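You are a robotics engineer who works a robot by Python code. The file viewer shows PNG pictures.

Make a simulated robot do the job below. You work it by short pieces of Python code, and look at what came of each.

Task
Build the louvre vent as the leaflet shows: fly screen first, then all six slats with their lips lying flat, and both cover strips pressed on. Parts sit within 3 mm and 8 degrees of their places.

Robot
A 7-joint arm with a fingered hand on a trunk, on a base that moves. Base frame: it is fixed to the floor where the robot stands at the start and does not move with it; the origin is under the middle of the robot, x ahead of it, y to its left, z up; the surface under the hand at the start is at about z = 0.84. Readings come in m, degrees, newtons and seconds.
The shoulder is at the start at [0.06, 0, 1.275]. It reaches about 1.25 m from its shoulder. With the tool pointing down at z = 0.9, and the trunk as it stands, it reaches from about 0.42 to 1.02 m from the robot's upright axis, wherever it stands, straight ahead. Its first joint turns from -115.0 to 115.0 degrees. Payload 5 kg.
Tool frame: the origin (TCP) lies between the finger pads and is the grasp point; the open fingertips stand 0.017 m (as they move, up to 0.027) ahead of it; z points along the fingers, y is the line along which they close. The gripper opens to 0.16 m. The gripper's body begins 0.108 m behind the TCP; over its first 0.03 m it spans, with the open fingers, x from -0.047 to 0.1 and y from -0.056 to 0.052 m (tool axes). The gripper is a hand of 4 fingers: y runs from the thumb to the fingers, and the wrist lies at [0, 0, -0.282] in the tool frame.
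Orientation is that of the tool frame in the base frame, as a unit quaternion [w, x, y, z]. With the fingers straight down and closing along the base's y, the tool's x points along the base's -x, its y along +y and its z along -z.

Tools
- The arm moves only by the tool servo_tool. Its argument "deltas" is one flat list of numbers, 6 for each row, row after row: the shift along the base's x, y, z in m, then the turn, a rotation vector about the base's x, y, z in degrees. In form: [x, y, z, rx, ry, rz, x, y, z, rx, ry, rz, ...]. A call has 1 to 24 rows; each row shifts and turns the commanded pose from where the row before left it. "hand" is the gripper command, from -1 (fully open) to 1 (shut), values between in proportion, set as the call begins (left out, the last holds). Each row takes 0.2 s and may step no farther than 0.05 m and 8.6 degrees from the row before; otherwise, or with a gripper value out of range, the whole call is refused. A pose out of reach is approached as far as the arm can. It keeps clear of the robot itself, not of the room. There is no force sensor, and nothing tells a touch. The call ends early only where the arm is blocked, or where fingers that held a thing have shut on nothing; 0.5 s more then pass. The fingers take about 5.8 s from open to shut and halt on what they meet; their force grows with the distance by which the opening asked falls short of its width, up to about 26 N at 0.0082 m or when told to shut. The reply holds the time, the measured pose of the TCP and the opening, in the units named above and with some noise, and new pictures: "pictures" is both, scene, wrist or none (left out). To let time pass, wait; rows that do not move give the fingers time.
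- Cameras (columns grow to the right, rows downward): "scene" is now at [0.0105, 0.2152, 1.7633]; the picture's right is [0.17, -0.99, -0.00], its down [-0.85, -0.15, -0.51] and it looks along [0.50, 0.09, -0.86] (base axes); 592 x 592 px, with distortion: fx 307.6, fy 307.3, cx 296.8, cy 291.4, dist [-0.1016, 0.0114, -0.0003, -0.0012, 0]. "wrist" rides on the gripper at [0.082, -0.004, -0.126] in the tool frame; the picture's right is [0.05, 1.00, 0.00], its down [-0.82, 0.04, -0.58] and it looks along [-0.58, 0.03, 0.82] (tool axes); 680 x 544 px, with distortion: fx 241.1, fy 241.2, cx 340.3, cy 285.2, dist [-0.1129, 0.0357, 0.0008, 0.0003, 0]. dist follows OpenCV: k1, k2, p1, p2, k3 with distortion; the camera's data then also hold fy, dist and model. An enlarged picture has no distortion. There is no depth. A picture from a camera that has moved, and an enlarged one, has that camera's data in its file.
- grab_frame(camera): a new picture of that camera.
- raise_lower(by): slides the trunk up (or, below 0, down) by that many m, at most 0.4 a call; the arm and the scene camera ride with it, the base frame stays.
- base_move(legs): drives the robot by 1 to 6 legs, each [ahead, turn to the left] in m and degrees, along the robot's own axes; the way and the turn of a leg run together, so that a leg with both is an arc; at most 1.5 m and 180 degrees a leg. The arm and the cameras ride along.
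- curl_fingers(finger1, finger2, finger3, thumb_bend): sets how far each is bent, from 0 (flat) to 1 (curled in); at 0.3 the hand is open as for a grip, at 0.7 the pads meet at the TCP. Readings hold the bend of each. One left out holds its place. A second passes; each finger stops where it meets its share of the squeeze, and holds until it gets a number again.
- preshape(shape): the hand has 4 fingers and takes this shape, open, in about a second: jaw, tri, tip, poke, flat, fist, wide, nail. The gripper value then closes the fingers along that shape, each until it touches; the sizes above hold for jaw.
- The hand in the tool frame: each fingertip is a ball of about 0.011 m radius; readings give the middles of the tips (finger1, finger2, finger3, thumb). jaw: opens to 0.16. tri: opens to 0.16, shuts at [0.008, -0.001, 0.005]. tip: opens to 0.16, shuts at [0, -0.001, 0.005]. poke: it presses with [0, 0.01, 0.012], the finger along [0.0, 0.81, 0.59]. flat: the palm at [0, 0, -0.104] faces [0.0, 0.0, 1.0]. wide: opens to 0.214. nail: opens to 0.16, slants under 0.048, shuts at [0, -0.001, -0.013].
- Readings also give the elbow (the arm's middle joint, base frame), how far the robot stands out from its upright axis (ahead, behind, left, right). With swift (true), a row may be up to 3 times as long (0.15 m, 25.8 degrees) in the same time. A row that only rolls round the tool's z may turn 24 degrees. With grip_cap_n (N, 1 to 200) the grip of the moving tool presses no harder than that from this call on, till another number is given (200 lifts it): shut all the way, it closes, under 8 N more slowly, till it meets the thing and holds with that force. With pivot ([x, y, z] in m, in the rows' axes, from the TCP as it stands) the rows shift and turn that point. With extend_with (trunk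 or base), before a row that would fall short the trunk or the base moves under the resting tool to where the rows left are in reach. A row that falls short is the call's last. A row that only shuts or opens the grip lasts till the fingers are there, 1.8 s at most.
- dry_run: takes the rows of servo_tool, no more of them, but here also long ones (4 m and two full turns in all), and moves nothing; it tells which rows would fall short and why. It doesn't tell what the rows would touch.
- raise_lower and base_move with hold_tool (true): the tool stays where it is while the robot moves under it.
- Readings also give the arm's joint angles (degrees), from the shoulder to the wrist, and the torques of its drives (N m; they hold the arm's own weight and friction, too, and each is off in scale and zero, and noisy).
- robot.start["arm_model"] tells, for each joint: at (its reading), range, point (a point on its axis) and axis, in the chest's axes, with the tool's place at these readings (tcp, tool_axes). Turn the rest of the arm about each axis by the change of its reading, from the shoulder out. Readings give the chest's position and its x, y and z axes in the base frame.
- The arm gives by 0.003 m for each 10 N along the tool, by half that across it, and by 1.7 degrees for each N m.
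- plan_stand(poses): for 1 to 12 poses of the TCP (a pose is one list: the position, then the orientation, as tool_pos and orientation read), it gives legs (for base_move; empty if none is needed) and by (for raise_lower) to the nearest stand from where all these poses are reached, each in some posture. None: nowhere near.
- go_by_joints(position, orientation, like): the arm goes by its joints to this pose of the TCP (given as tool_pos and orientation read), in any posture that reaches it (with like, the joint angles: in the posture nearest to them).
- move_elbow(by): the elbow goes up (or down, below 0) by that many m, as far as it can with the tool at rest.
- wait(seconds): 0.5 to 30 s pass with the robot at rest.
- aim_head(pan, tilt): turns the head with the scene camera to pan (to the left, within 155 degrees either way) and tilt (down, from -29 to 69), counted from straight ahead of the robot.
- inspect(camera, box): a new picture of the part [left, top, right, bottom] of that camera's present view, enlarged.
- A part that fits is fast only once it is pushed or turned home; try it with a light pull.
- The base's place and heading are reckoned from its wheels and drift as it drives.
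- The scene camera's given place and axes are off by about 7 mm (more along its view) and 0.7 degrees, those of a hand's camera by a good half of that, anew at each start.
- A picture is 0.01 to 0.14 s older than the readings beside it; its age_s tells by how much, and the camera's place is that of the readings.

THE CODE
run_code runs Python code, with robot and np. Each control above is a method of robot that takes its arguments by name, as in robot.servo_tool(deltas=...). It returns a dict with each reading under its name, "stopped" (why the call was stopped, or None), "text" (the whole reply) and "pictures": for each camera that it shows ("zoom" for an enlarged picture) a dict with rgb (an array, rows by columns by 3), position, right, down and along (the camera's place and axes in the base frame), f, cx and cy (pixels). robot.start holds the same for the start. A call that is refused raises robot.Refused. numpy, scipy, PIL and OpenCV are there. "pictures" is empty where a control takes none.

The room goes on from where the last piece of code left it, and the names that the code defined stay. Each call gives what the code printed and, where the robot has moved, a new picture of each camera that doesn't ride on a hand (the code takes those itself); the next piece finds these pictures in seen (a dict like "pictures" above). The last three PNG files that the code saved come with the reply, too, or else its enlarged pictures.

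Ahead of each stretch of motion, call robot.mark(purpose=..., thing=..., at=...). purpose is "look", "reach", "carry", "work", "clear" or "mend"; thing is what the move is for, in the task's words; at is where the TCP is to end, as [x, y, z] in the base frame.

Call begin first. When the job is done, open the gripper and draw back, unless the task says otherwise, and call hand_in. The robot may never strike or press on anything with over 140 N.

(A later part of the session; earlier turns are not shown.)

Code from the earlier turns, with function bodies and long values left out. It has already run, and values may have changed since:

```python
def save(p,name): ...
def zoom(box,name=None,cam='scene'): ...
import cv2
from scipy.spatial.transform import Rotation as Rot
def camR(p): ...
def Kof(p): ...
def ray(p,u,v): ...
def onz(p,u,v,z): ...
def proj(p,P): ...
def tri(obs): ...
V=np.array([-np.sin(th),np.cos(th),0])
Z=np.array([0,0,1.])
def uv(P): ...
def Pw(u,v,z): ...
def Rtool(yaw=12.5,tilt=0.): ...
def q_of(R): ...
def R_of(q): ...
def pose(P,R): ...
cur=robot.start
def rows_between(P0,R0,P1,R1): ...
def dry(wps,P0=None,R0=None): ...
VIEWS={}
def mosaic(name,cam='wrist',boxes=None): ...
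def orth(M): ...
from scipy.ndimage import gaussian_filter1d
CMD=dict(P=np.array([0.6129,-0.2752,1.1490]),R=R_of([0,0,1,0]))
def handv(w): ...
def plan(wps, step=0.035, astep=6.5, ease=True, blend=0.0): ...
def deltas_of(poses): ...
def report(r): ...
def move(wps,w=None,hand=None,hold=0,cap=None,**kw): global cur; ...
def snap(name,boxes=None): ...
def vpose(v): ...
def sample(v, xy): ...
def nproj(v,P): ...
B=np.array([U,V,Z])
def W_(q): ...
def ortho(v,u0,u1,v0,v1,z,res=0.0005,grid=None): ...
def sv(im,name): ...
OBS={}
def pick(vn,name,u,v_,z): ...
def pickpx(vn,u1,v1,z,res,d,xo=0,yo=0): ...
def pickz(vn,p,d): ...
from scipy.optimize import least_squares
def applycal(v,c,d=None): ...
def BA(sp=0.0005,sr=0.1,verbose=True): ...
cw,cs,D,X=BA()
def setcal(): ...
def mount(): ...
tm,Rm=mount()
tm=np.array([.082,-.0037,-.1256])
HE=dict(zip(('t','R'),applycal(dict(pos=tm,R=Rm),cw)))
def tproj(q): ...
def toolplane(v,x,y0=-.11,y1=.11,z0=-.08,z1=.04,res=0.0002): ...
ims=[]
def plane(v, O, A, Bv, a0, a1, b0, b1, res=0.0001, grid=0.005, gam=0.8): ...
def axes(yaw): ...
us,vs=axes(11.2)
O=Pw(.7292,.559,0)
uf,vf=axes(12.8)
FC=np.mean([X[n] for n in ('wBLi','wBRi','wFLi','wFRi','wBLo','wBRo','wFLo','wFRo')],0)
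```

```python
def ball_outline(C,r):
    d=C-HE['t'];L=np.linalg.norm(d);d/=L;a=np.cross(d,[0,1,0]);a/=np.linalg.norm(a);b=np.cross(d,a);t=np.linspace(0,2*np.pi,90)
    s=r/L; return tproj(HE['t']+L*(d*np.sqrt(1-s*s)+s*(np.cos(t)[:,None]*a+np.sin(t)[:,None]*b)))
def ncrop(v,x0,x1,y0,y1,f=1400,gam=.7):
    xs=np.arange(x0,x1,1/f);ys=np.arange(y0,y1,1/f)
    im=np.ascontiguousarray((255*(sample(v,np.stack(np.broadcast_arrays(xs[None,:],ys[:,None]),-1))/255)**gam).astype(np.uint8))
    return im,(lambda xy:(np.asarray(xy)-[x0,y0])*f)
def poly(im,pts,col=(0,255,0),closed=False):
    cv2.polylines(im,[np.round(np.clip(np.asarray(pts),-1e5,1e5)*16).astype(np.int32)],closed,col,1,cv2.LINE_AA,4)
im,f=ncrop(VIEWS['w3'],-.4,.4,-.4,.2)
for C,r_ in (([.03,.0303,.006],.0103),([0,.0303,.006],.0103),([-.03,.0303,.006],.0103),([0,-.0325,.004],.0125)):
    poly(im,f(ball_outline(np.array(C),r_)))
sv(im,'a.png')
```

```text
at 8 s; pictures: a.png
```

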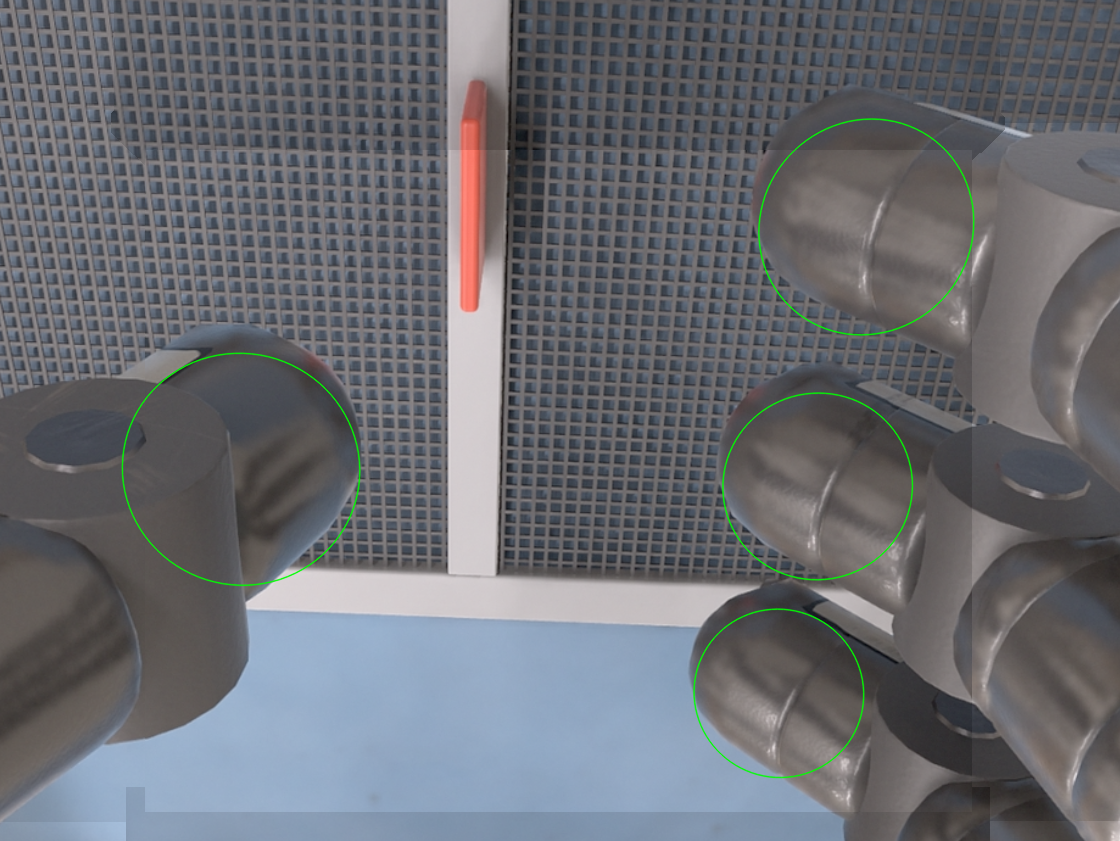

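```python
SIL={0:[(860,87),(820,96),(785,125),(762,160),(753,200),(760,245),(785,285),(830,314)],
1:[(815,363),(780,372),(745,398),(726,430),(720,470),(730,510),(760,548),(790,568)],
2:[(775,580),(740,590),(710,618),(694,650),(690,680),(700,715),(730,752),(755,767)],
3:[(235,323),(280,333),(320,362),(347,398),(358,440),(352,490),(325,540)]}
TIPC=np.array([[.03,.0303,.0059],[0,.0303,.0059],[-.03,.0303,.0059],[0,-.0323,.0042]])
def sil_res(t,R,rf,rt):
    out=[]
    for k,pts in SIL.items():
        d=np.c_[np.array(pts)/1400-.4,np.ones(len(pts))];d/=np.linalg.norm(d,axis=1)[:,None];d=d@R.T
        out+=list(np.linalg.norm(np.cross(TIPC[k]-t,d),axis=1)-(rf if k<3 else rt))
    return np.array(out)
s=least_squares(lambda x:sil_res(x[:3],HE['R'],x[3],x[4])*1000,np.r_[HE['t'],.011,.0125]); print(s.x,np.round(s.fun,2))
old=HE['t'].copy(); HE['t']=s.x[:3].copy()
ims=[]
for n,w in (('w2',.0802),('w1',.1195)):
    im,f=ncrop(VIEWS[n],-.65,.65,-.4,.2,f=1000)
    for C,r_ in (([.03,w/2+.0103,.006],s.x[3]),([0,w/2+.0103,.006],s.x[3]),([-.03,w/2+.0103,.006],s.x[3]),([0,-w/2-.0124,.0042],s.x[4])): poly(im,f(ball_outline(np.array(C),r_)))
    ims.append(im)
sv(np.vstack(ims),'a.png'); HE['t']=old
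```

```text
[ 0.0784 -0.0019 -0.1251  0.0112  0.0126] [-0.51 -0.07 -0.09  0.07  0.09  0.04  0.    0.06  0.    0.01 -0.04 -0.12 -0.22 -0.24 -0.09  0.42  0.59  0.47  0.   -0.12 -0.09 -0.24 -0.11  0.19  0.49  0.19
 -0.31 -0.32 -0.38 -0.22  0.55]
at 8 s; pictures: a.png
```

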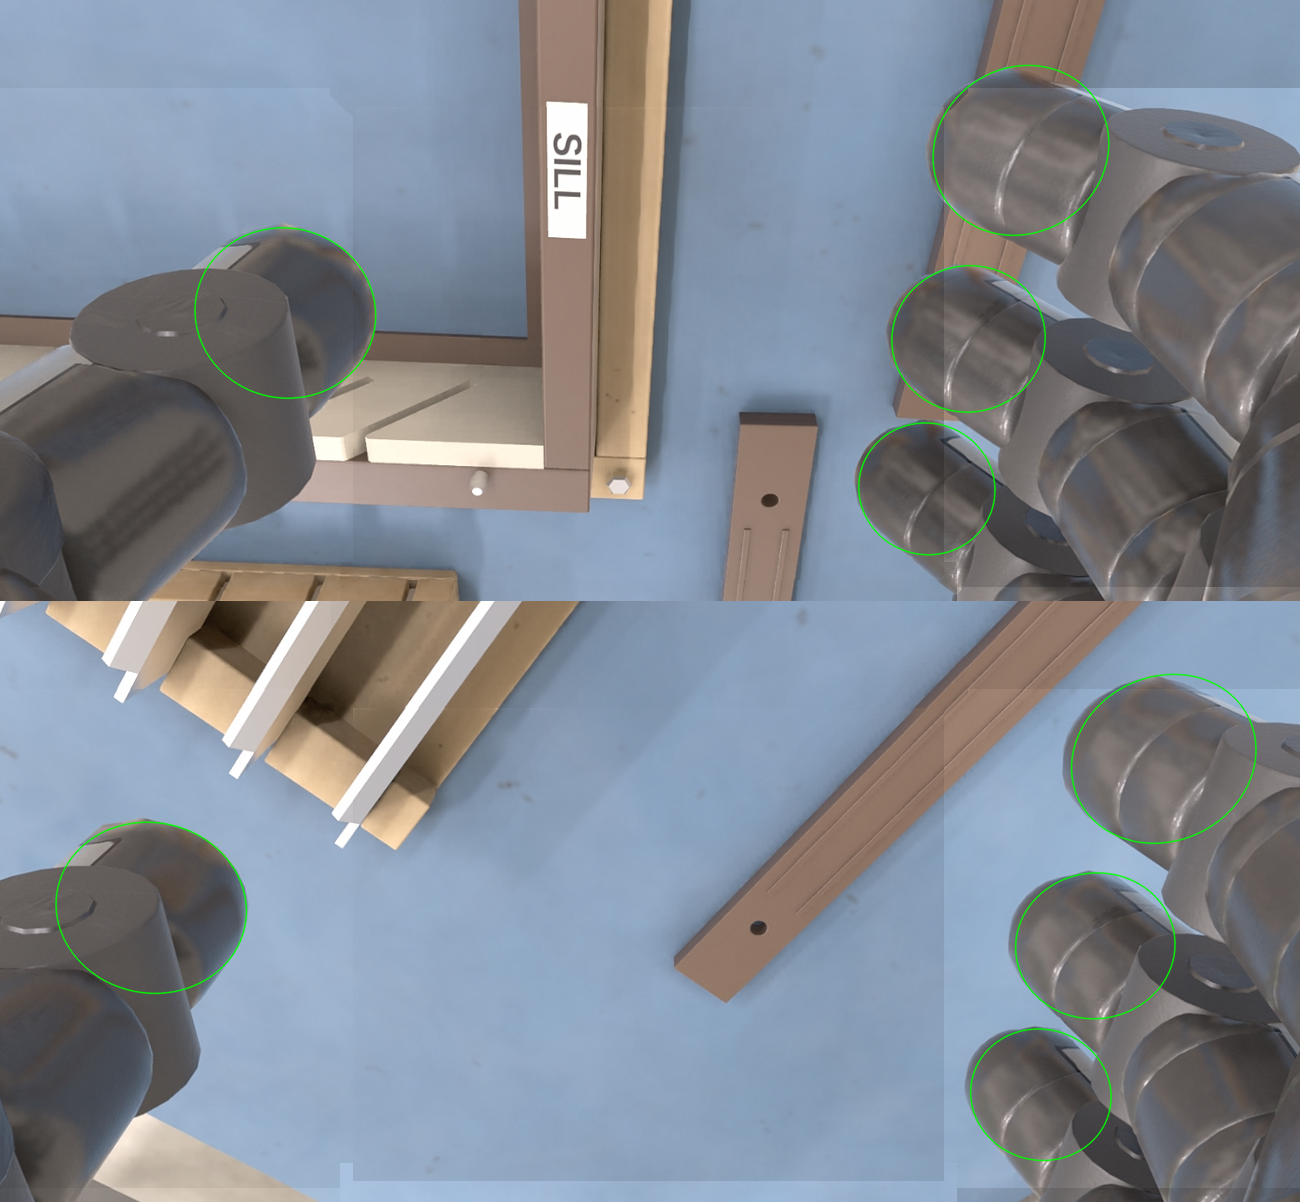

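```python
TIPCAM=HE['R'].T@(np.array([0,0,.006])-s.x[:3])
def BA(sp=0.0005,sr=0.1,verbose=True):
    names=sorted({n for (vn,n) in OBS if sum(1 for (a,b) in OBS if b==n)>=2}); vns=sorted({vn for vn,n in OBS})
    X0=[]
    for n in names:
        A=np.zeros((3,3));b=np.zeros(3)
        for vn in vns:
            if (vn,n) in OBS:
                v=VIEWS[vn];d=v['R']@np.r_[OBS[(vn,n)],1];d/=np.linalg.norm(d);M=np.eye(3)-np.outer(d,d);A+=M;b+=M@v['pos']
        X0.append(np.linalg.solve(A,b))
    nv=len(vns); idx={vn:[(i,OBS[(vn,n)]) for i,n in enumerate(names) if (vn,n) in OBS] for vn in vns}
    def res(x,split=False):
        cw,cs=x[:6],x[6:12];D=x[12:12+6*nv].reshape(-1,6);X=x[12+6*nv:].reshape(-1,3);out=[]
        for k,vn in enumerate(vns):
            v=VIEWS[vn];o,R=applycal(v,cw if v['cam']=='wrist' else cs,D[k])
            ii=[a for a,b in idx[vn]];ob=np.array([np.r_[b,1] for a,b in idx[vn]]);ob/=np.linalg.norm(ob,axis=1)[:,None]
            c=(X[ii]-o)@R; out.append((np.cross(c,ob)/0.0002).ravel())
        if split: return out
        t_,R_=applycal(dict(pos=tm,R=Rm),cw)
        out+= [cw[:3]/0.0025,cw[3:]/np.radians(.3),cs[:3]/0.007,cs[3:]/np.radians(.6),(D[:,:3]/sp).ravel(),(D[:,3:]/np.radians(sr)).ravel(),(R_.T@(np.array([0,0,.006])-t_)-TIPCAM)/[.0003,.0005,.0015]]
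        return np.concatenate(out)
    s=least_squares(res,np.r_[np.zeros(12+6*nv),np.ravel(X0)],loss='soft_l1',f_scale=2,x_scale=0.001)
    x=s.x; cov=np.linalg.inv(s.jac.T@s.jac); sd=np.sqrt(np.diag(cov))
    D=x[12:12+6*nv].reshape(-1,6); X=x[12+6*nv:].reshape(-1,3)
    f=lambda c:(np.round(c[:3]*1000,2),np.round(np.degrees(c[3:]),3))
    if verbose:
        print('wrist',*f(x[:6]),'sd',*f(sd[:6]));print('scene',*f(x[6:12]),'cost',s.cost)
        for k,vn in enumerate(vns): print(vn,*f(D[k]),'rms mm',round(float(np.sqrt(np.mean(res(x,True)[k]**2))*.2),3),'max',round(float(np.abs(res(x,True)[k]).max()*.2),2))
    return x[:6],x[6:12],dict(zip(vns,D)),dict(zip(names,X))
pickpx('w3',.88,.68,.8405,.0004,dict(scBL=(69.5,46),scBL2=(98,47),barL1=(90,361.5),barL2=(89.5,386),barR1=(515.5,372.5),barR2=(515,397),scFL=(52,698),scR=(543,450)))
pickpx('s0',.88,.68,.8405,.0004,dict(scBL=(645.5,46),scBL2=(674,47),barL1=(665,360.5),barL2=(664.5,385),barR1=(1090,372),barR2=(1089.5,396)),xo=575)
cw,cs,D,X=BA(); setcal(); HE=dict(zip(('t','R'),applycal(dict(pos=tm,R=Rm),cw))); print(HE['t'])
for n in ('scBL','scBL2','barL1','barL2','barR1','barR2','bFLb','aFRb','wBLi','wFRi','s1L','s1R'): print(n,np.round(uv(X[n])*1000,1))
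def nray(v,xy):
    o,R=vpose(v); d=R@np.r_[xy,1]; return o,d/np.linalg.norm(d)
def nonz(v,xy,z):
    o,d=nray(v,xy); return o+d*(z-o[2])/d[2]
zs_=np.mean([X[n][2] for n in ('barL1','barL2','barR1','barR2','scBL')])
pts={n:nonz(VIEWS['w3'],OBS[('w3',n)],zs_) for n in ('scBL','scFL','barL1','barL2','barR1','barR2')}
SC=np.mean([pts[n] for n in ('barL1','barL2','barR1','barR2')],0); d=pts['scBL']-pts['scFL']; syaw=np.degrees(np.arctan2(d[1],d[0])); print(uv(SC),syaw,np.linalg.norm(d))
def toolpose(v):
    o,R=vpose(v); Rt=R@HE['R'].T; return o-Rt@HE['t'],Rt
for n in ('w1','w2','w3'):
    P,R=toolpose(VIEWS[n]); c=VIEWS[n]['cmd']; print(n,np.round(uv(P-c['P'])*1000,2),np.round(uv(Rot.from_matrix(R@c['R'].T).as_rotvec(degrees=True)),2))
```

```text
wrist [1.49 2.49 1.36] [-0.064 -0.086 -0.157] sd [0.4  0.53 1.25] [0.087 0.096 0.082]
scene [-3.63 -4.51  1.08] [-0.799  0.394 -0.548] cost 39.52325761199777
s0 [-0.02 -0.02  0.01] [-0.019  0.01  -0.014] rms mm 0.09 max 0.41
w0 [-0.33 -0.29 -0.21] [ 0.046 -0.123 -0.067] rms mm 0.075 max 0.25
w1 [ 0.86 -0.1   0.47] [0.089 0.026 0.056] rms mm 0.072 max 0.19
w2 [-0.13  0.04 -0.2 ] [-0.064  0.089 -0.049] rms mm 0.092 max 0.29
w3 [-0.1   0.23 -0.1 ] [-0.052 -0.007  0.042] rms mm 0.04 max 0.12
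[ 0.0793 -0.0021 -0.1259]
scBL [861.3 650.1 840.8]
scBL2 [860.9 638.7 840.9]
barL1 [735.1 641.7 841.6]
barL2 [725.3 641.9 841.6]
barR1 [730.8 472.  841.7]
barR2 [721.1 472.1 841.8]
bFLb [702.6  73.  838.5]
aFRb [761.7  79.2 838.2]
wBLi [629.1 286.  887.5]
wFRi [366.4  88.2 887.2]
s1L [567.9 -25.2 889.7]
s1R [ 569.6 -238.8  890.3]
[0.7281 0.5569 0.8415] 11.025751242208035 0.26038660743465425
w1 [ 1.39  1.43 -0.03] [-0.26 -0.02 -0.23]
w2 [-1.47  0.91 -0.63] [ 0.08 -0.03  0.13]
w3 [-0.87  0.17 -1.01] [-0.4   0.03  0.22]
at 8 s; pictures: none, as the robot has not moved
```

```python
Rg=Rtool(11.0,4); Pg=np.r_[SC[:2],0.8555]-Rg[:,2]*0.005
robot.mark(purpose='reach',thing='fly screen',at=[float(x) for x in Pg])
r=move([(Pg+Z*.03,Rg),(Pg,Rg,.012)],w=0.02,step=.025,blend=.7)
v=snap('w4'); z=zoom([280,200,420,320],'b.png','wrist'); print(r['fingertips'])
```

```text
t 9.8 stopped None uv [0.7283 0.5571 0.8636] err mm [0.6 0.2 3.1] rot err [-0.05  0.1   0.12] w 0.0204
[[0.0301, 0.0199, 0.006], [0.0004, 0.0209, 0.006], [-0.0303, 0.0198, 0.0059], [-0.0008, -0.02, 0.0035]]
at 10 s; pictures: scene, a.png, b.png
```

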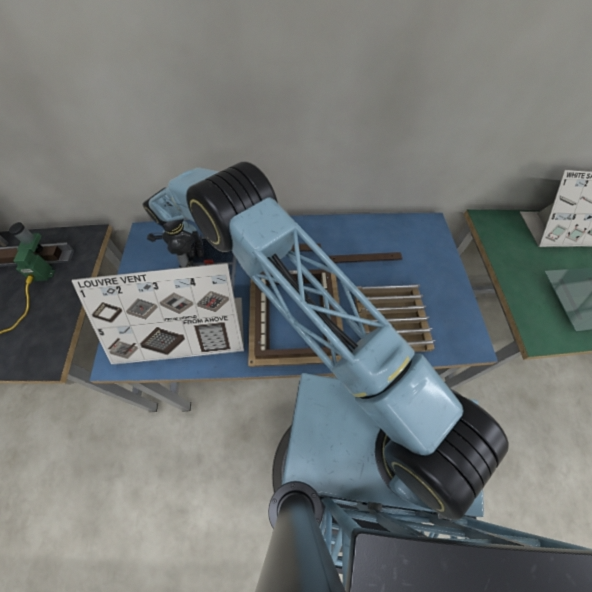

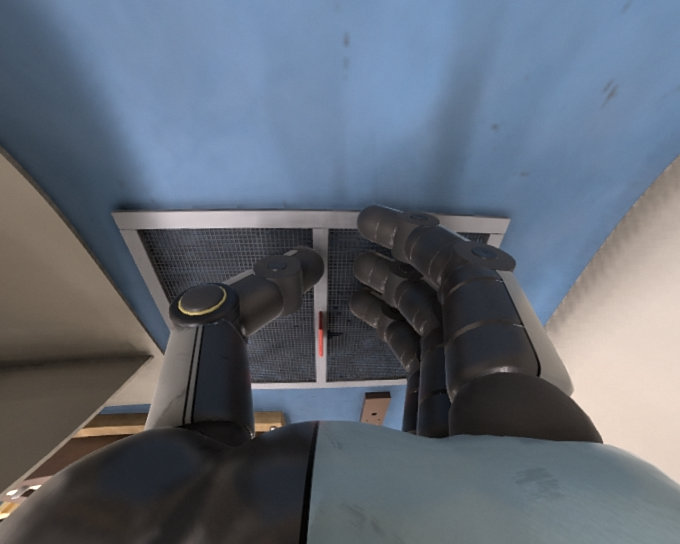

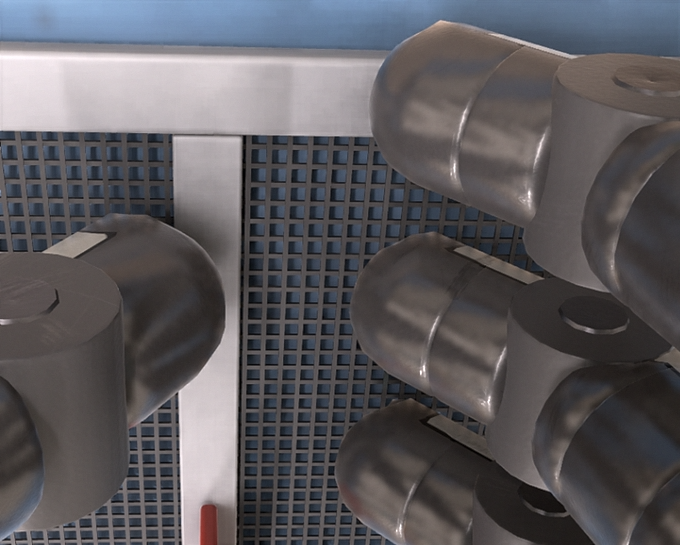

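```python
print(cur['text'])
def precal(v): v['posc'],v['Rc']=applycal(v,cw if v['cam']=='wrist' else cs)
precal(VIEWS['w4']); P,R=toolpose(VIEWS['w4']); print(uv(P),uv(Rot.from_matrix(R@CMD['R'].T).as_rotvec(degrees=True)))
print(np.array([t['position'] for t in VIEWS['w4']['tiles']])[[0,5,10,19]])
sv(np.hstack([ortho(VIEWS[n],.56,.90,.33,.70,.8415,0.0006,.02) for n in ('w3','w4')]),'a.png')
zoom([140,200,260,320],'b.png')
```

```text
t: 9.8
tool_pos: [0.5905, 0.7015, 0.8636]
orientation: [0.022, 0.635, 0.772, 0.026]
width: 0.0204
shape: jaw
bend: [0.65, 0.65, 0.65, 0.65]
fingertips: [[0.0301, 0.0199, 0.006], [0.0004, 0.0209, 0.006], [-0.0303, 0.0198, 0.0059], [-0.0008, -0.02, 0.0035]]
joint angles: [-51.8, 70.1, 4.0, 59.7, -8.4, 47.7, 47.5]
joint torques: [-0.62, -49.2, -0.09, -10.82, 0.03, -0.05, -0.2]
elbow: [0.3568, 0.3795, 1.4033]
joints allow a turn about the tool's z of: [150.0, -240.0]
trunk travel left (down, up): [-0.63, 0.36]
robot x, y, heading: [0.0025, 0.0023, -0.0]
stands out: [0.666, 0.31, 0.805, 0.35]
chest position: [0.0013, -0.0007, 1.2746]
chest axes: [[1.0, 0.0001, 0.0001], [-0.0001, 1.0, -0.0002], [-0.0001, 0.0002, 1.0]]
head pan, tilt: [9.8, 59.4]
[0.7273 0.5576 0.8625] [-0.0665  0.2461  0.0564]
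[[0.5619 0.7801 0.9875]
 [0.5619 0.7801 0.9875]
 [0.5619 0.7801 0.9875]
 [0.5619 0.7801 0.9875]]
at 10 s; pictures: a.png, b.png
```

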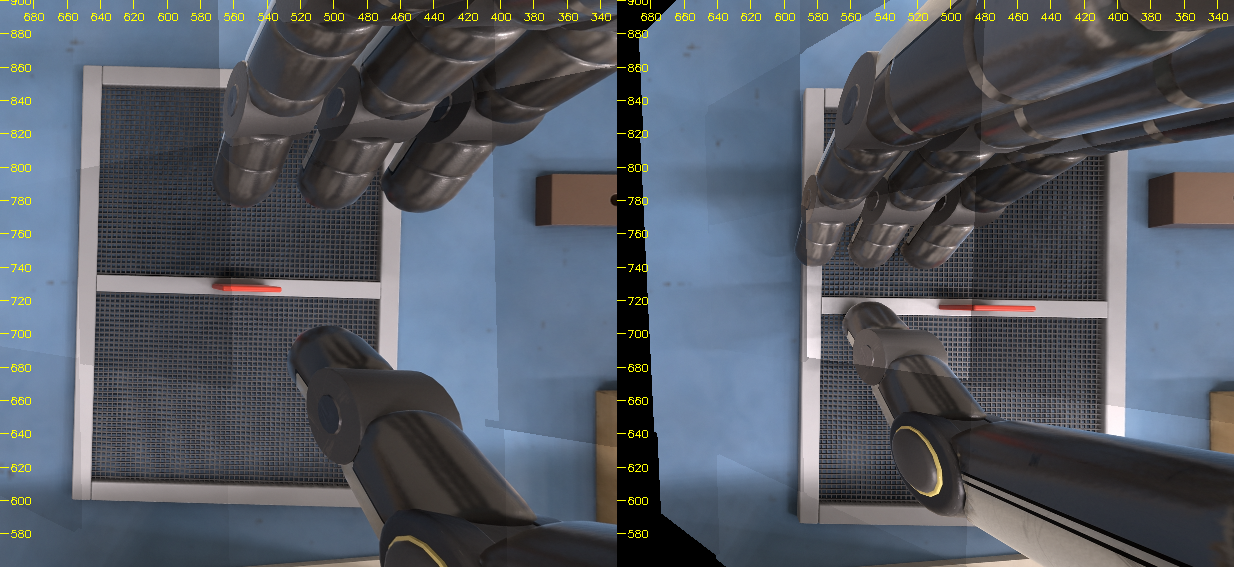

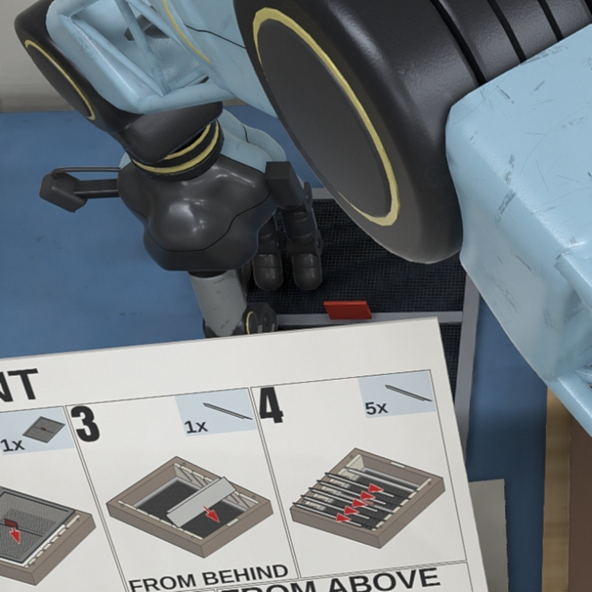

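```python
sv(ortho(VIEWS['w4'],.575,.855,.385,.605,.8415,0.00025,.02),'a.png')
# leaflet corners from the calibrated scene view
v=VIEWS['s0']; zl=dict(f=882.0,cx=711.8,cy=253.3); nn=lambda x,y:np.array([(x-zl['cx'])/zl['f'],(y-zl['cy'])/zl['f']])
obj=np.array([[0,0,0],[.42,0,0],[.42,.297,0],[0,.297,0]]); ip=np.array([nn(157,472),nn(558,425),nn(512,173),nn(29,219)])
ok,rv,tv=cv2.solvePnP(obj,ip,np.eye(3),None); o,Rc=vpose(v); LF=(obj@cv2.Rodrigues(rv)[0].T+tv.T)@Rc.T+o
print(LF@B.T, (nproj(v,LF)-ip)*882)
```

```text
[[0.345  0.7703 0.8455]
 [0.3773 0.3516 0.8496]
 [0.5281 0.3657 1.105 ]
 [0.4959 0.7844 1.101 ]] [[-1.2106 -0.7389]
 [ 1.2147  0.0609]
 [-0.5481 -0.0911]
 [ 0.5546  0.659 ]]
at 10 s; pictures: a.png
```

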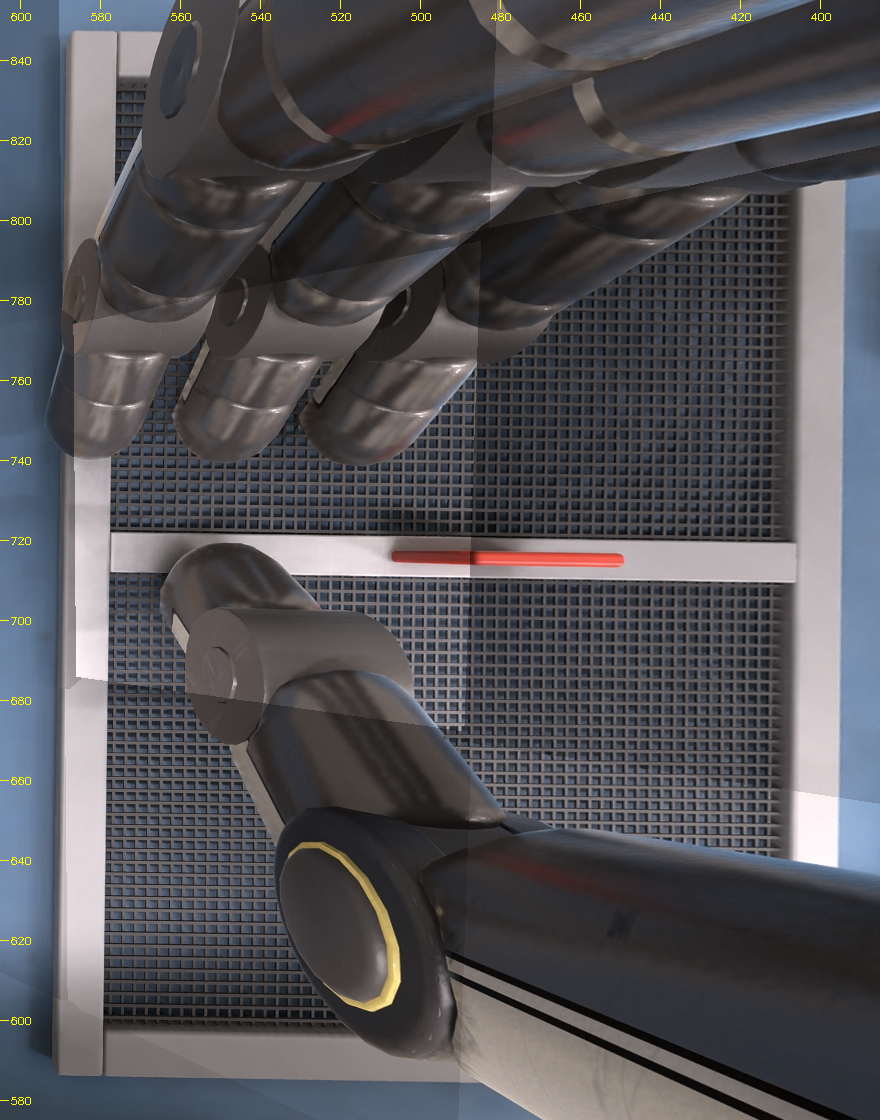

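```python
Rg=Rtool(11.67,4); Pg=Pw(.7158,.4918,0.855)-Rg[:,2]*0.005
robot.mark(purpose='mend',thing='fly screen',at=[float(x) for x in Pg])
r=move([(Pg+V*.04+Z*.0025,Rg),(Pg,Rg)],step=.016,blend=.4)
MID=[[270,216,410,328],[270,320,410,432],[270,108,410,220],[270,0,410,112],[60,40,200,152],[440,40,580,152]]
v=snap('w5',MID); precal(v); save(v['tiles'][0],'b.png'); P,R=toolpose(v); print(uv(P))
sv(ortho(v,.66,.77,.385,.605,.8415,0.00025,.02),'c.png')
```

```text
t 11.5 stopped None uv [0.7155 0.4932 0.8643] err mm [0.1 1.4 4.3] rot err [ 0.33 -0.03 -0.12] w 0.0208
[0.7158 0.4943 0.8648]
at 11 s; pictures: scene, a.png, b.png, c.png
```

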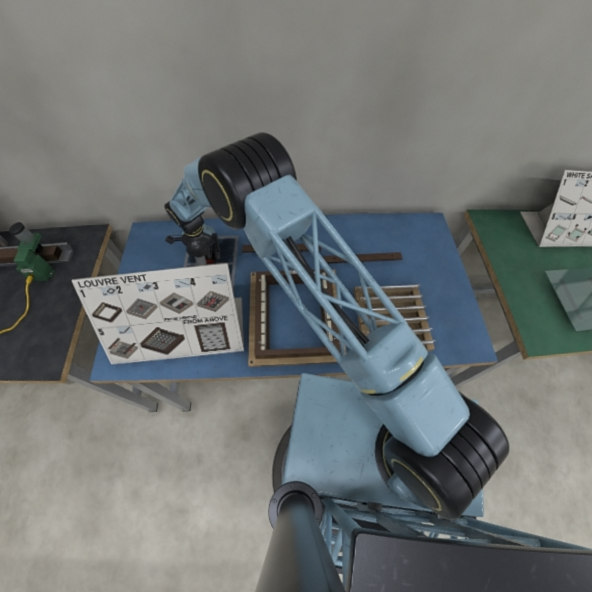

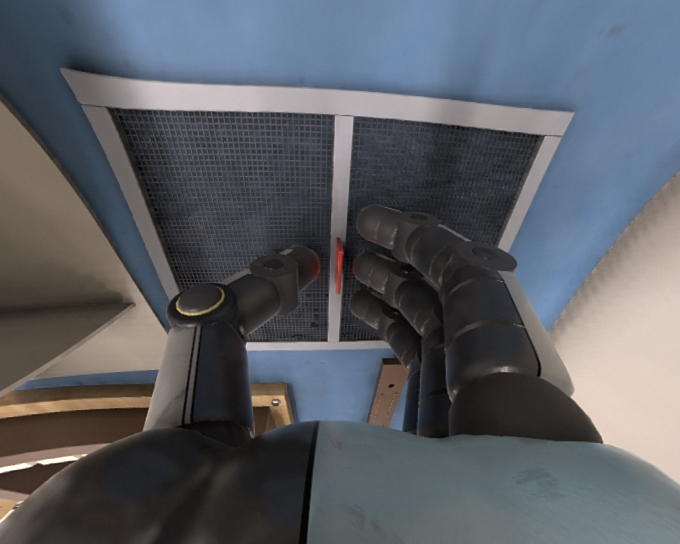

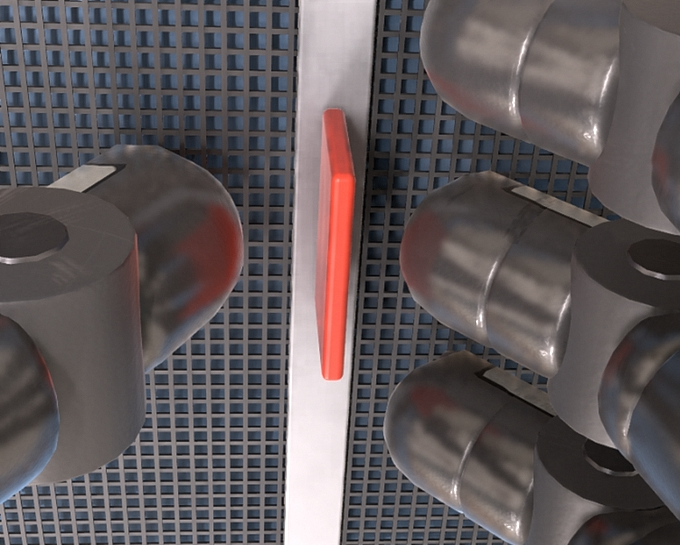

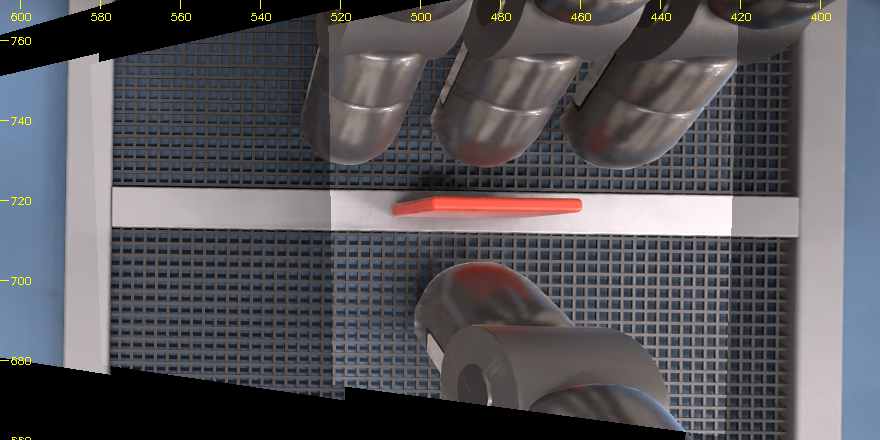

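```python
def quickpose():
    full=robot.grab_frame(camera='wrist')['pictures']['wrist']
    v=dict(cam='wrist',pos=np.array(full['position']),R=orth(camR(full))); precal(v); P1,R1=toolpose(v)
    P2,R2=np.array(cur['tool_pos']),R_of(cur['orientation'])
    return (P1+P2)/2,Rot.from_matrix(np.array([R1,R2])).mean().as_matrix()
def anchor(rot=True):
    P,R=quickpose(); print('anchor',np.round(uv(P-CMD['P'])*1000,1),np.round(uv(Rot.from_matrix(R@CMD['R'].T).as_rotvec(degrees=True)),2)); CMD['P']=P
    if rot: CMD['R']=R
anchor()
Pg=Pw(.7166,.4912,0.8555)-Rg[:,2]*0.005
robot.mark(purpose='reach',thing='fly screen',at=[float(x) for x in Pg])
r=move([(Pg,Rg)])
P,R=quickpose(); print(uv(P-Pg)*1000)
if np.linalg.norm(P-Pg)<0.0025:
    r=move([],hand=1,hold=1); print(r['text'])
v=snap('w6'); precal(v); save(v['tiles'][12],'b.png')
```

```text
anchor [0.2 1.9 4.6] [ 0.3  -0.02 -0.18]
t 12.2 stopped None uv [0.7163 0.4907 0.8624] err mm [ 0.  -0.5  1.9] rot err [-0.    0.74  0.19] w 0.0222
[-0.2879  0.1774  1.8753]
t 14.5 stopped None uv [0.716  0.49   0.8602] err mm [-0.2 -1.2 -0.3] rot err [-0.21 -0.29  0.18] w 0.0037
t: 14.5
tool_pos: [0.593, 0.6334, 0.8602]
orientation: [0.025, 0.63, 0.776, 0.028]
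width: 0.0037
shape: jaw
bend: [0.7, 0.7, 0.71, 0.71]
fingertips: [[0.03, 0.0104, 0.0049], [0.0005, 0.0126, 0.0051], [-0.0305, 0.0091, 0.0063], [0.0002, -0.0082, 0.001]]
joint angles: [-48.8, 64.5, 3.5, 73.0, -9.2, 39.6, 45.2]
joint torques: [-0.22, -42.34, -0.02, -7.43, -0.14, -0.12, -0.43]
elbow: [0.3672, 0.3564, 1.451]
joints allow a turn about the tool's z of: [160.0, -250.0]
trunk travel left (down, up): [-0.63, 0.36]
robot x, y, heading: [0.0025, 0.0023, -0.0]
stands out: [0.661, 0.31, 0.736, 0.35]
chest position: [-0.0003, 0.0003, 1.2749]
chest axes: [[1.0, -0.0001, 0.0005], [0.0001, 1.0, 0.0003], [-0.0005, -0.0003, 1.0]]
head pan, tilt: [9.8, 59.4]
at 15 s; pictures: scene, a.png, b.png
```

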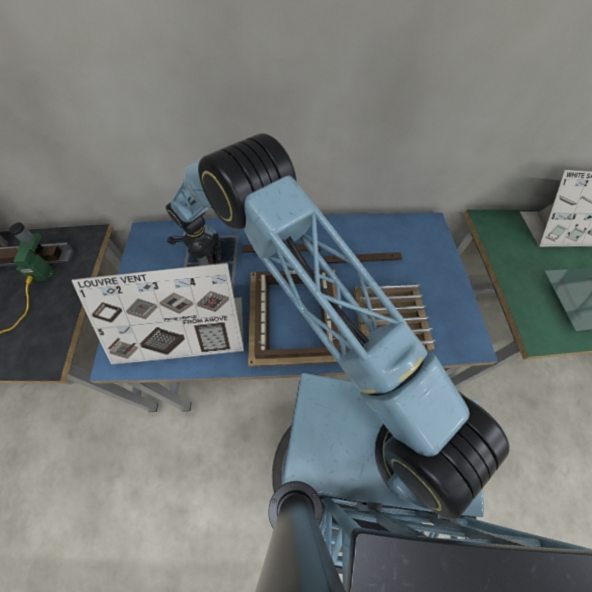

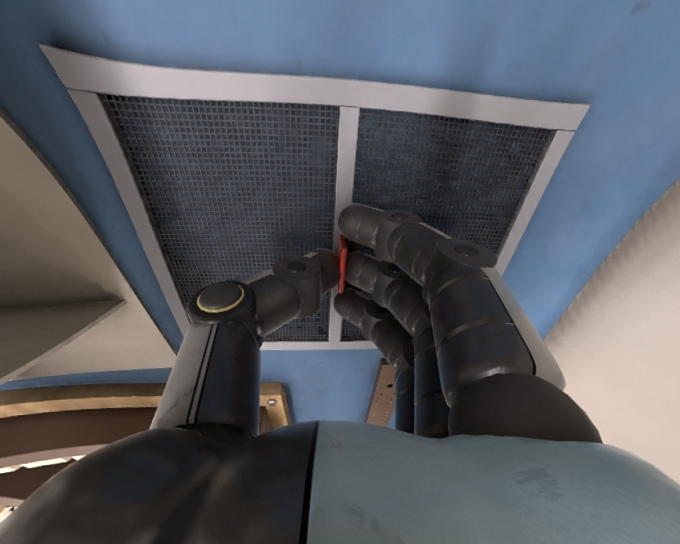

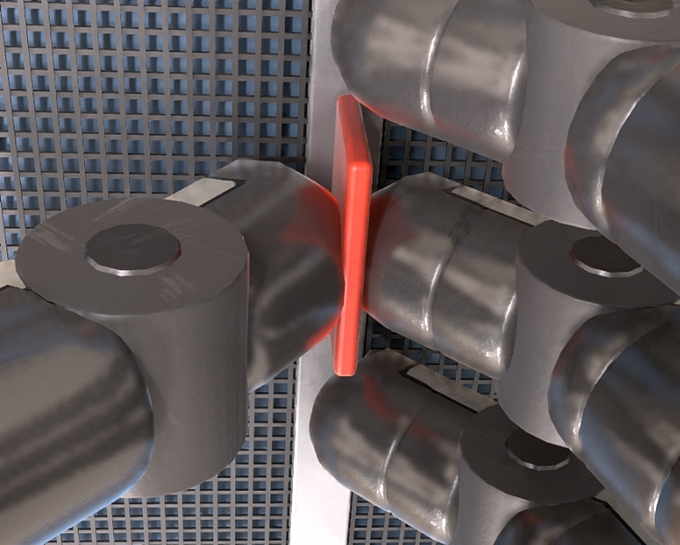

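```python
from scipy.ndimage import map_coordinates
HANDPOLY=[np.array([(165,440),(183,290),(215,275),(270,258),(305,244),(336,240),(336,205),(360,196),(420,208),(490,238),(530,290),(570,390),(610,450),(680,490),(680,544),(0,544),(0,510),(90,445)]),]
HOLE=np.array([(268,425),(268,340),(322,316),(334,296),(334,318),(360,335),(398,368),(398,425),(330,415)])
def handmask(extra=0):
    m=np.zeros((544,680),np.uint8); cv2.fillPoly(m,HANDPOLY,1); cv2.fillPoly(m,[HOLE],0)
    if extra: m=cv2.dilate(m,np.ones((3,2*extra+1),np.uint8))
    return m
MASK=handmask()
def n2full(v,xy):
    p=v['full']; return cv2.projectPoints(np.c_[xy,np.ones(len(xy))],np.zeros(3),np.zeros(3),Kof(p),np.array(p['dist'],float))[0][:,0]
def find_edge(v,xy,tg,rng,half=0.004,pol=0,minc=6):
    n=np.array([-tg[1],tg[0]]); best=None;bs=-1
    for t in v['tiles']:
        H,Wd=t['rgb'].shape[:2]; px=xy[0]*t['f']+t['cx'];py=xy[1]*t['f']+t['cy']; m=min(px,Wd-1-px,py,H-1-py)
        if m>(rng*.7+.001)*t['f'] and t['f']+min(m,60)>bs: bs=t['f']+min(m,60);best=t
    if best is None: return None
    t=best; ds=0.5/t['f']; s=np.arange(-rng-4*ds,rng+4.5*ds,ds); a=np.linspace(-half,half,9)
    G=xy+s[:,None,None]*n+a[None,:,None]*tg
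    px=(G[...,0]*t['f']+t['cx']).astype(np.float32);py=(G[...,1]*t['f']+t['cy']).astype(np.float32)
    pr=cv2.remap(np.asarray(t['rgb'],np.uint8),px,py,cv2.INTER_LINEAR,borderMode=cv2.BORDER_REPLICATE).astype(float).mean(1)
    g=gaussian_filter1d(pr,1.6,axis=0,order=1)*5; mag=np.linalg.norm(g,axis=1)
    if pol: mag=mag*(np.sign(g.sum(1))==pol)
    k=np.where((mag[1:-1]>mag[:-2])&(mag[1:-1]>=mag[2:])&(mag[1:-1]>minc)&(np.abs(s[1:-1])<=rng))[0]+1
    if len(k)==0: return None
    k=k[np.argmax(np.sqrt(mag[k])*np.exp(-.5*(s[k]/rng)**2))]
    off=0.5*(mag[k-1]-mag[k+1])/(mag[k-1]-2*mag[k]+mag[k+1]-1e-9)
    return xy+n*(s[k]+off*ds),n
def collect(v,edges,t,R,rng,step=0.004,mask=None,occl=None):
    out=[]
    for ei,e in enumerate(edges):
        a,b=np.array(e[0],float),np.array(e[1],float); L=np.linalg.norm(b-a); m=max(1 if L<.004 else 3,int(L/step))
        q=a+(b-a)*((np.arange(m)+.5)/m*.8+.1 if L<.02 else (np.arange(m)+.5)/m)[:,None]
        Pq=t+q@R.T; xy=nproj(v,Pq); tg=nproj(v,t+(q+(b-a)/L*.001)@R.T)-xy; sc=np.linalg.norm(tg,axis=1); tg/=sc[:,None]
        ok=np.linalg.norm(xy,axis=1)<1.9; pf=n2full(v,np.clip(xy,-2,2))
        if occl is not None: ok&=~occl(v,Pq)
        for i in range(m):
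            if not ok[i]: continue
            x,y=int(pf[i,0]),int(pf[i,1])
            if mask is not None and 0<=x<680 and 0<=y<544 and mask[y,x]: continue
            pol=0
            if len(e)>2 and e[2] is not None:  # local direction toward the brighter side
                dd=nproj(v,Pq[i]+R@np.array(e[2],float)*.001)-xy[i]; pol=np.sign(dd@np.array([-tg[i,1],tg[i,0]]))
            f=find_edge(v,xy[i],tg[i],rng,half=min(.006,sc[i]*1000*L/m*.35),pol=pol)
            if f is not None: out.append((q[i],f[0],f[1],ei))
    return out
def fitpose(v,edges,t0,R0,rngs=(.02,.008,.003),sp=.01,sr=5,mask=None,occl=None,step=.004,verbose=True):
    t,R=t0.copy(),R0.copy(); x=np.zeros(6)
    for rng in rngs:
        ob=collect(v,edges,t,R,rng,step,mask,occl)
        q=np.array([o[0] for o in ob]);m=np.array([o[1] for o in ob]);n=np.array([o[2] for o in ob]); sg=max(rng/6,.0005)
        def res(x):
            R_=R0@Rot.from_rotvec(x[3:]).as_matrix()
            return np.r_[((nproj(v,t0+R0@x[:3]+q@R_.T)-m)*n).sum(1)/sg,x[:3]/sp,x[3:]/np.radians(sr)]
        s=least_squares(res,x,loss='soft_l1',x_scale=.001); s=least_squares(res,s.x,loss='cauchy',x_scale=.001); x=s.x
        t,R=t0+R0@x[:3],R0@Rot.from_rotvec(x[3:]).as_matrix()
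    e=s.fun[:-6]*sg; inl=np.abs(e)<.0012; sd=np.sqrt(np.diag(np.linalg.pinv(s.jac.T@s.jac)))
    if verbose: print(' fit n',len(e),'inl',inl.sum(),'rms mrad',round(1000*float(np.sqrt(np.mean(e[inl]**2))),2),'d',np.round(x[:3]*1000,2),np.round(np.degrees(x[3:]),2),'sd',np.round(sd[:3]*1000,2),np.round(np.degrees(sd[3:]),2))
    global LASTFIT; LASTFIT=(ob,e)
    return t,R
def overlay(v,models,box=(-1.5,1.3,-1.3,.7),f=450,pts=True):
    im,g=ncrop(v,*box,f=f,gam=.8)
    for edges,t,R,col in models:
        for e in edges: poly(im,g(nproj(v,t+np.array(e[:2],float)@R.T)),col)
    if pts:
        for o,e in zip(*LASTFIT):
            p=g(o[1]); cv2.circle(im,(int(round(p[0])),int(round(p[1]))),1,(255,255,0) if abs(e)<.0012 else (255,0,0),-1)
    return im
def Rz(a): return Rot.from_euler('z',a,degrees=True).as_matrix()
def screen_edges(L=.1305,Wd=.096,b=.011):
    E=[]
    for s in (1,-1):
        E+=[((-L,s*Wd,0),(L,s*Wd,0),(0,-s,0)),((s*L,-Wd,0),(s*L,Wd,0),(-s,0,0)),((s*.005,-Wd+b,0),(s*.005,-.03,0),(-s,0,0)),((s*.005,.02,0),(s*.005,Wd-b,0),(-s,0,0)),((s*.007,Wd-b,0),(s*(L-b),Wd-b,0),(0,1,0))]
    return E
SE=screen_edges()
def show(t,R,yaw=12.5): print('  uv',np.round(uv(t)*1000,2),'rot',np.round(Rot.from_matrix(Rz(yaw).T@R).as_rotvec(degrees=True),2))
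for n,t0,y in (('w3',Pw(.7281,.5569,.8415),11.03),('w4',Pw(.7156,.4917,.8415),11.67),('w6',Pw(.717,.4913,.8425),11.67)):
    t,R=fitpose(VIEWS[n],SE,t0,Rz(y),rngs=(.04,.02,.008,.003),mask=handmask(30 if n!='w6' else 0)); show(t,R)
sv(overlay(VIEWS['w6'],[(SE,t,R,(0,255,0))]),'a.png')
```

```text
fit n 211 inl 155 rms mrad 0.14 d [ 0.16  0.95 -0.21] [-0.06  0.02 -0.06] sd [0.02 0.01 0.04] [0.04 0.02 0.01]
  uv [728.29 557.84 841.29] rot [-0.06  0.02 -1.53]
 fit n 129 inl 115 rms mrad 0.39 d [-0.03  1.15  0.68] [-0.34 -0.06  0.14] sd [0.04 0.03 0.03] [0.02 0.04 0.02]
  uv [715.58 492.85 842.18] rot [-0.34 -0.06 -0.69]
 fit n 245 inl 171 rms mrad 0.23 d [ 1.74  0.52 -0.5 ] [-0.24 -0.14 -0.02] sd [0.02 0.01 0.02] [0.02 0.01 0.  ]
  uv [718.75 491.79 842.  ] rot [-0.24 -0.13 -0.85]
at 15 s; pictures: a.png
```

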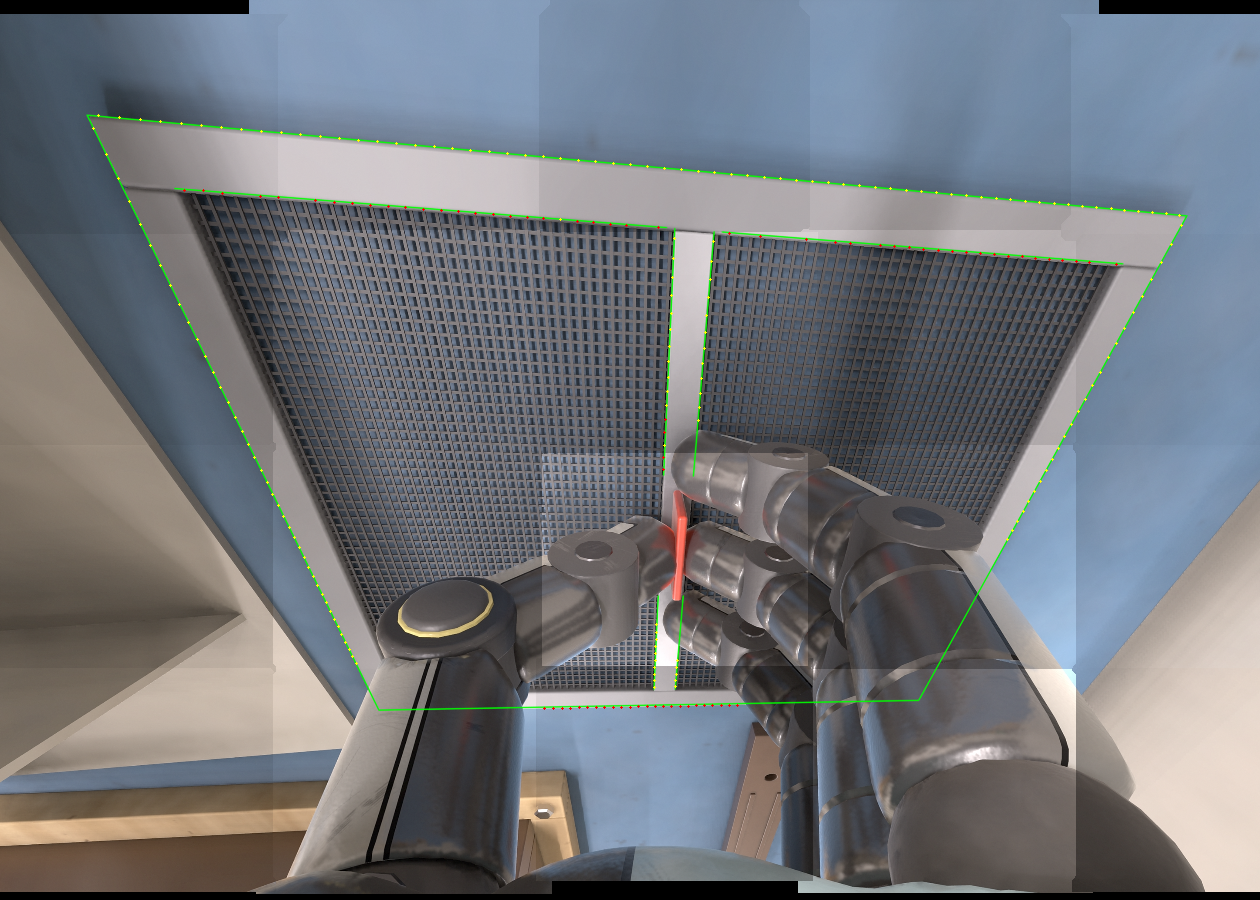

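```python
for L,Wd in ((.1305,.0965),(.131,.0965),(.131,.097),(.1315,.097)):
    print(L,Wd); t,R=fitpose(VIEWS['w6'],screen_edges(L,Wd,.0112),t,R,rngs=(.008,.003),mask=MASK); show(t,R)
SE=screen_edges(.131,.0965,.0112); t,R=fitpose(VIEWS['w6'],SE,t,R,rngs=(.008,.003),mask=MASK)
def rel(v,t,R):
    P,Rt=toolpose(v); return Rt.T@(t-P),Rt.T@R
def held(v,h):
    P,Rt=toolpose(v); return P+Rt@h[0],Rt@h[1]
H=rel(VIEWS['w6'],t,R); print(H[0])
FC=np.mean([X[n] for n in ('wBLi','wBRi','wFLi','wFRi','wBLo','wBRo','wFLo','wFRo')],0)
robot.mark(purpose='carry',thing='fly screen',at=[float(FC[0]),float(FC[1]),0.863])
r=move([(Pg+Z*.02,Rg,.012),(Pw(.71,.47,.925),Rg),(Pw(.695,.41,.945),Rg)],step=.025,blend=1)
v=snap('w7'); precal(v)
t,R=fitpose(v,SE,*held(v,H),rngs=(.06,.03,.02,.008,.003),mask=MASK); show(t,R); print(rel(v,t,R)[0],r['fingertips'])
sv(overlay(v,[(SE,t,R,(0,255,0))]),'a.png')
```

```text
0.1305 0.0965
 fit n 254 inl 238 rms mrad 0.3 d [-0.01 -0.49  0.01] [-0.01 -0.   -0.  ] sd [0.02 0.01 0.01] [0.01 0.01 0.  ]
  uv [718.73 491.3  842.01] rot [-0.25 -0.14 -0.85]
0.131 0.0965
 fit n 254 inl 208 rms mrad 0.27 d [ 0.07  0.06 -0.55] [ 0.01  0.01 -0.  ] sd [0.02 0.01 0.02] [0.02 0.01 0.  ]
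  uv [718.8  491.36 841.46] rot [-0.24 -0.13 -0.85]
0.131 0.097
 fit n 253 inl 232 rms mrad 0.27 d [-0.01 -0.5  -0.05] [ 0.06  0.   -0.  ] sd [0.02 0.01 0.01] [0.01 0.01 0.  ]
  uv [718.79 490.86 841.41] rot [-0.19 -0.13 -0.85]
0.1315 0.097
 fit n 253 inl 205 rms mrad 0.34 d [ 0.07  0.07 -0.48] [-0.07 -0.    0.  ] sd [0.02 0.01 0.02] [0.02 0.01 0.01]
  uv [718.86 490.93 840.93] rot [-0.26 -0.13 -0.85]
 fit n 253 inl 185 rms mrad 0.5 d [-0.24  0.23  0.69] [-0.15 -0.16  0.11] sd [0.02 0.01 0.02] [0.01 0.02 0.01]
[0.0016 0.0013 0.0189]
t 16.7 stopped None uv [0.6945 0.4091 0.9407] err mm [-0.5 -0.9 -4.3] rot err [-0.17  0.03  0.34] w 0.0
 fit n 74 inl 48 rms mrad 0.38 d [ 0.22 -0.08 -2.84] [-2.55  2.25 -0.62] sd [0.05 0.05 0.06] [0.04 0.04 0.03]
  uv [697.36 410.22 919.  ] rot [-2.97  2.38 -1.37]
[0.0015 0.0013 0.0218] [[0.0296, -0.0026, 0.0015], [0.0, 0.0154, 0.0072], [-0.0299, 0.0033, 0.0051], [0.0004, -0.003, 0.0011]]
at 17 s; pictures: scene, a.png
```

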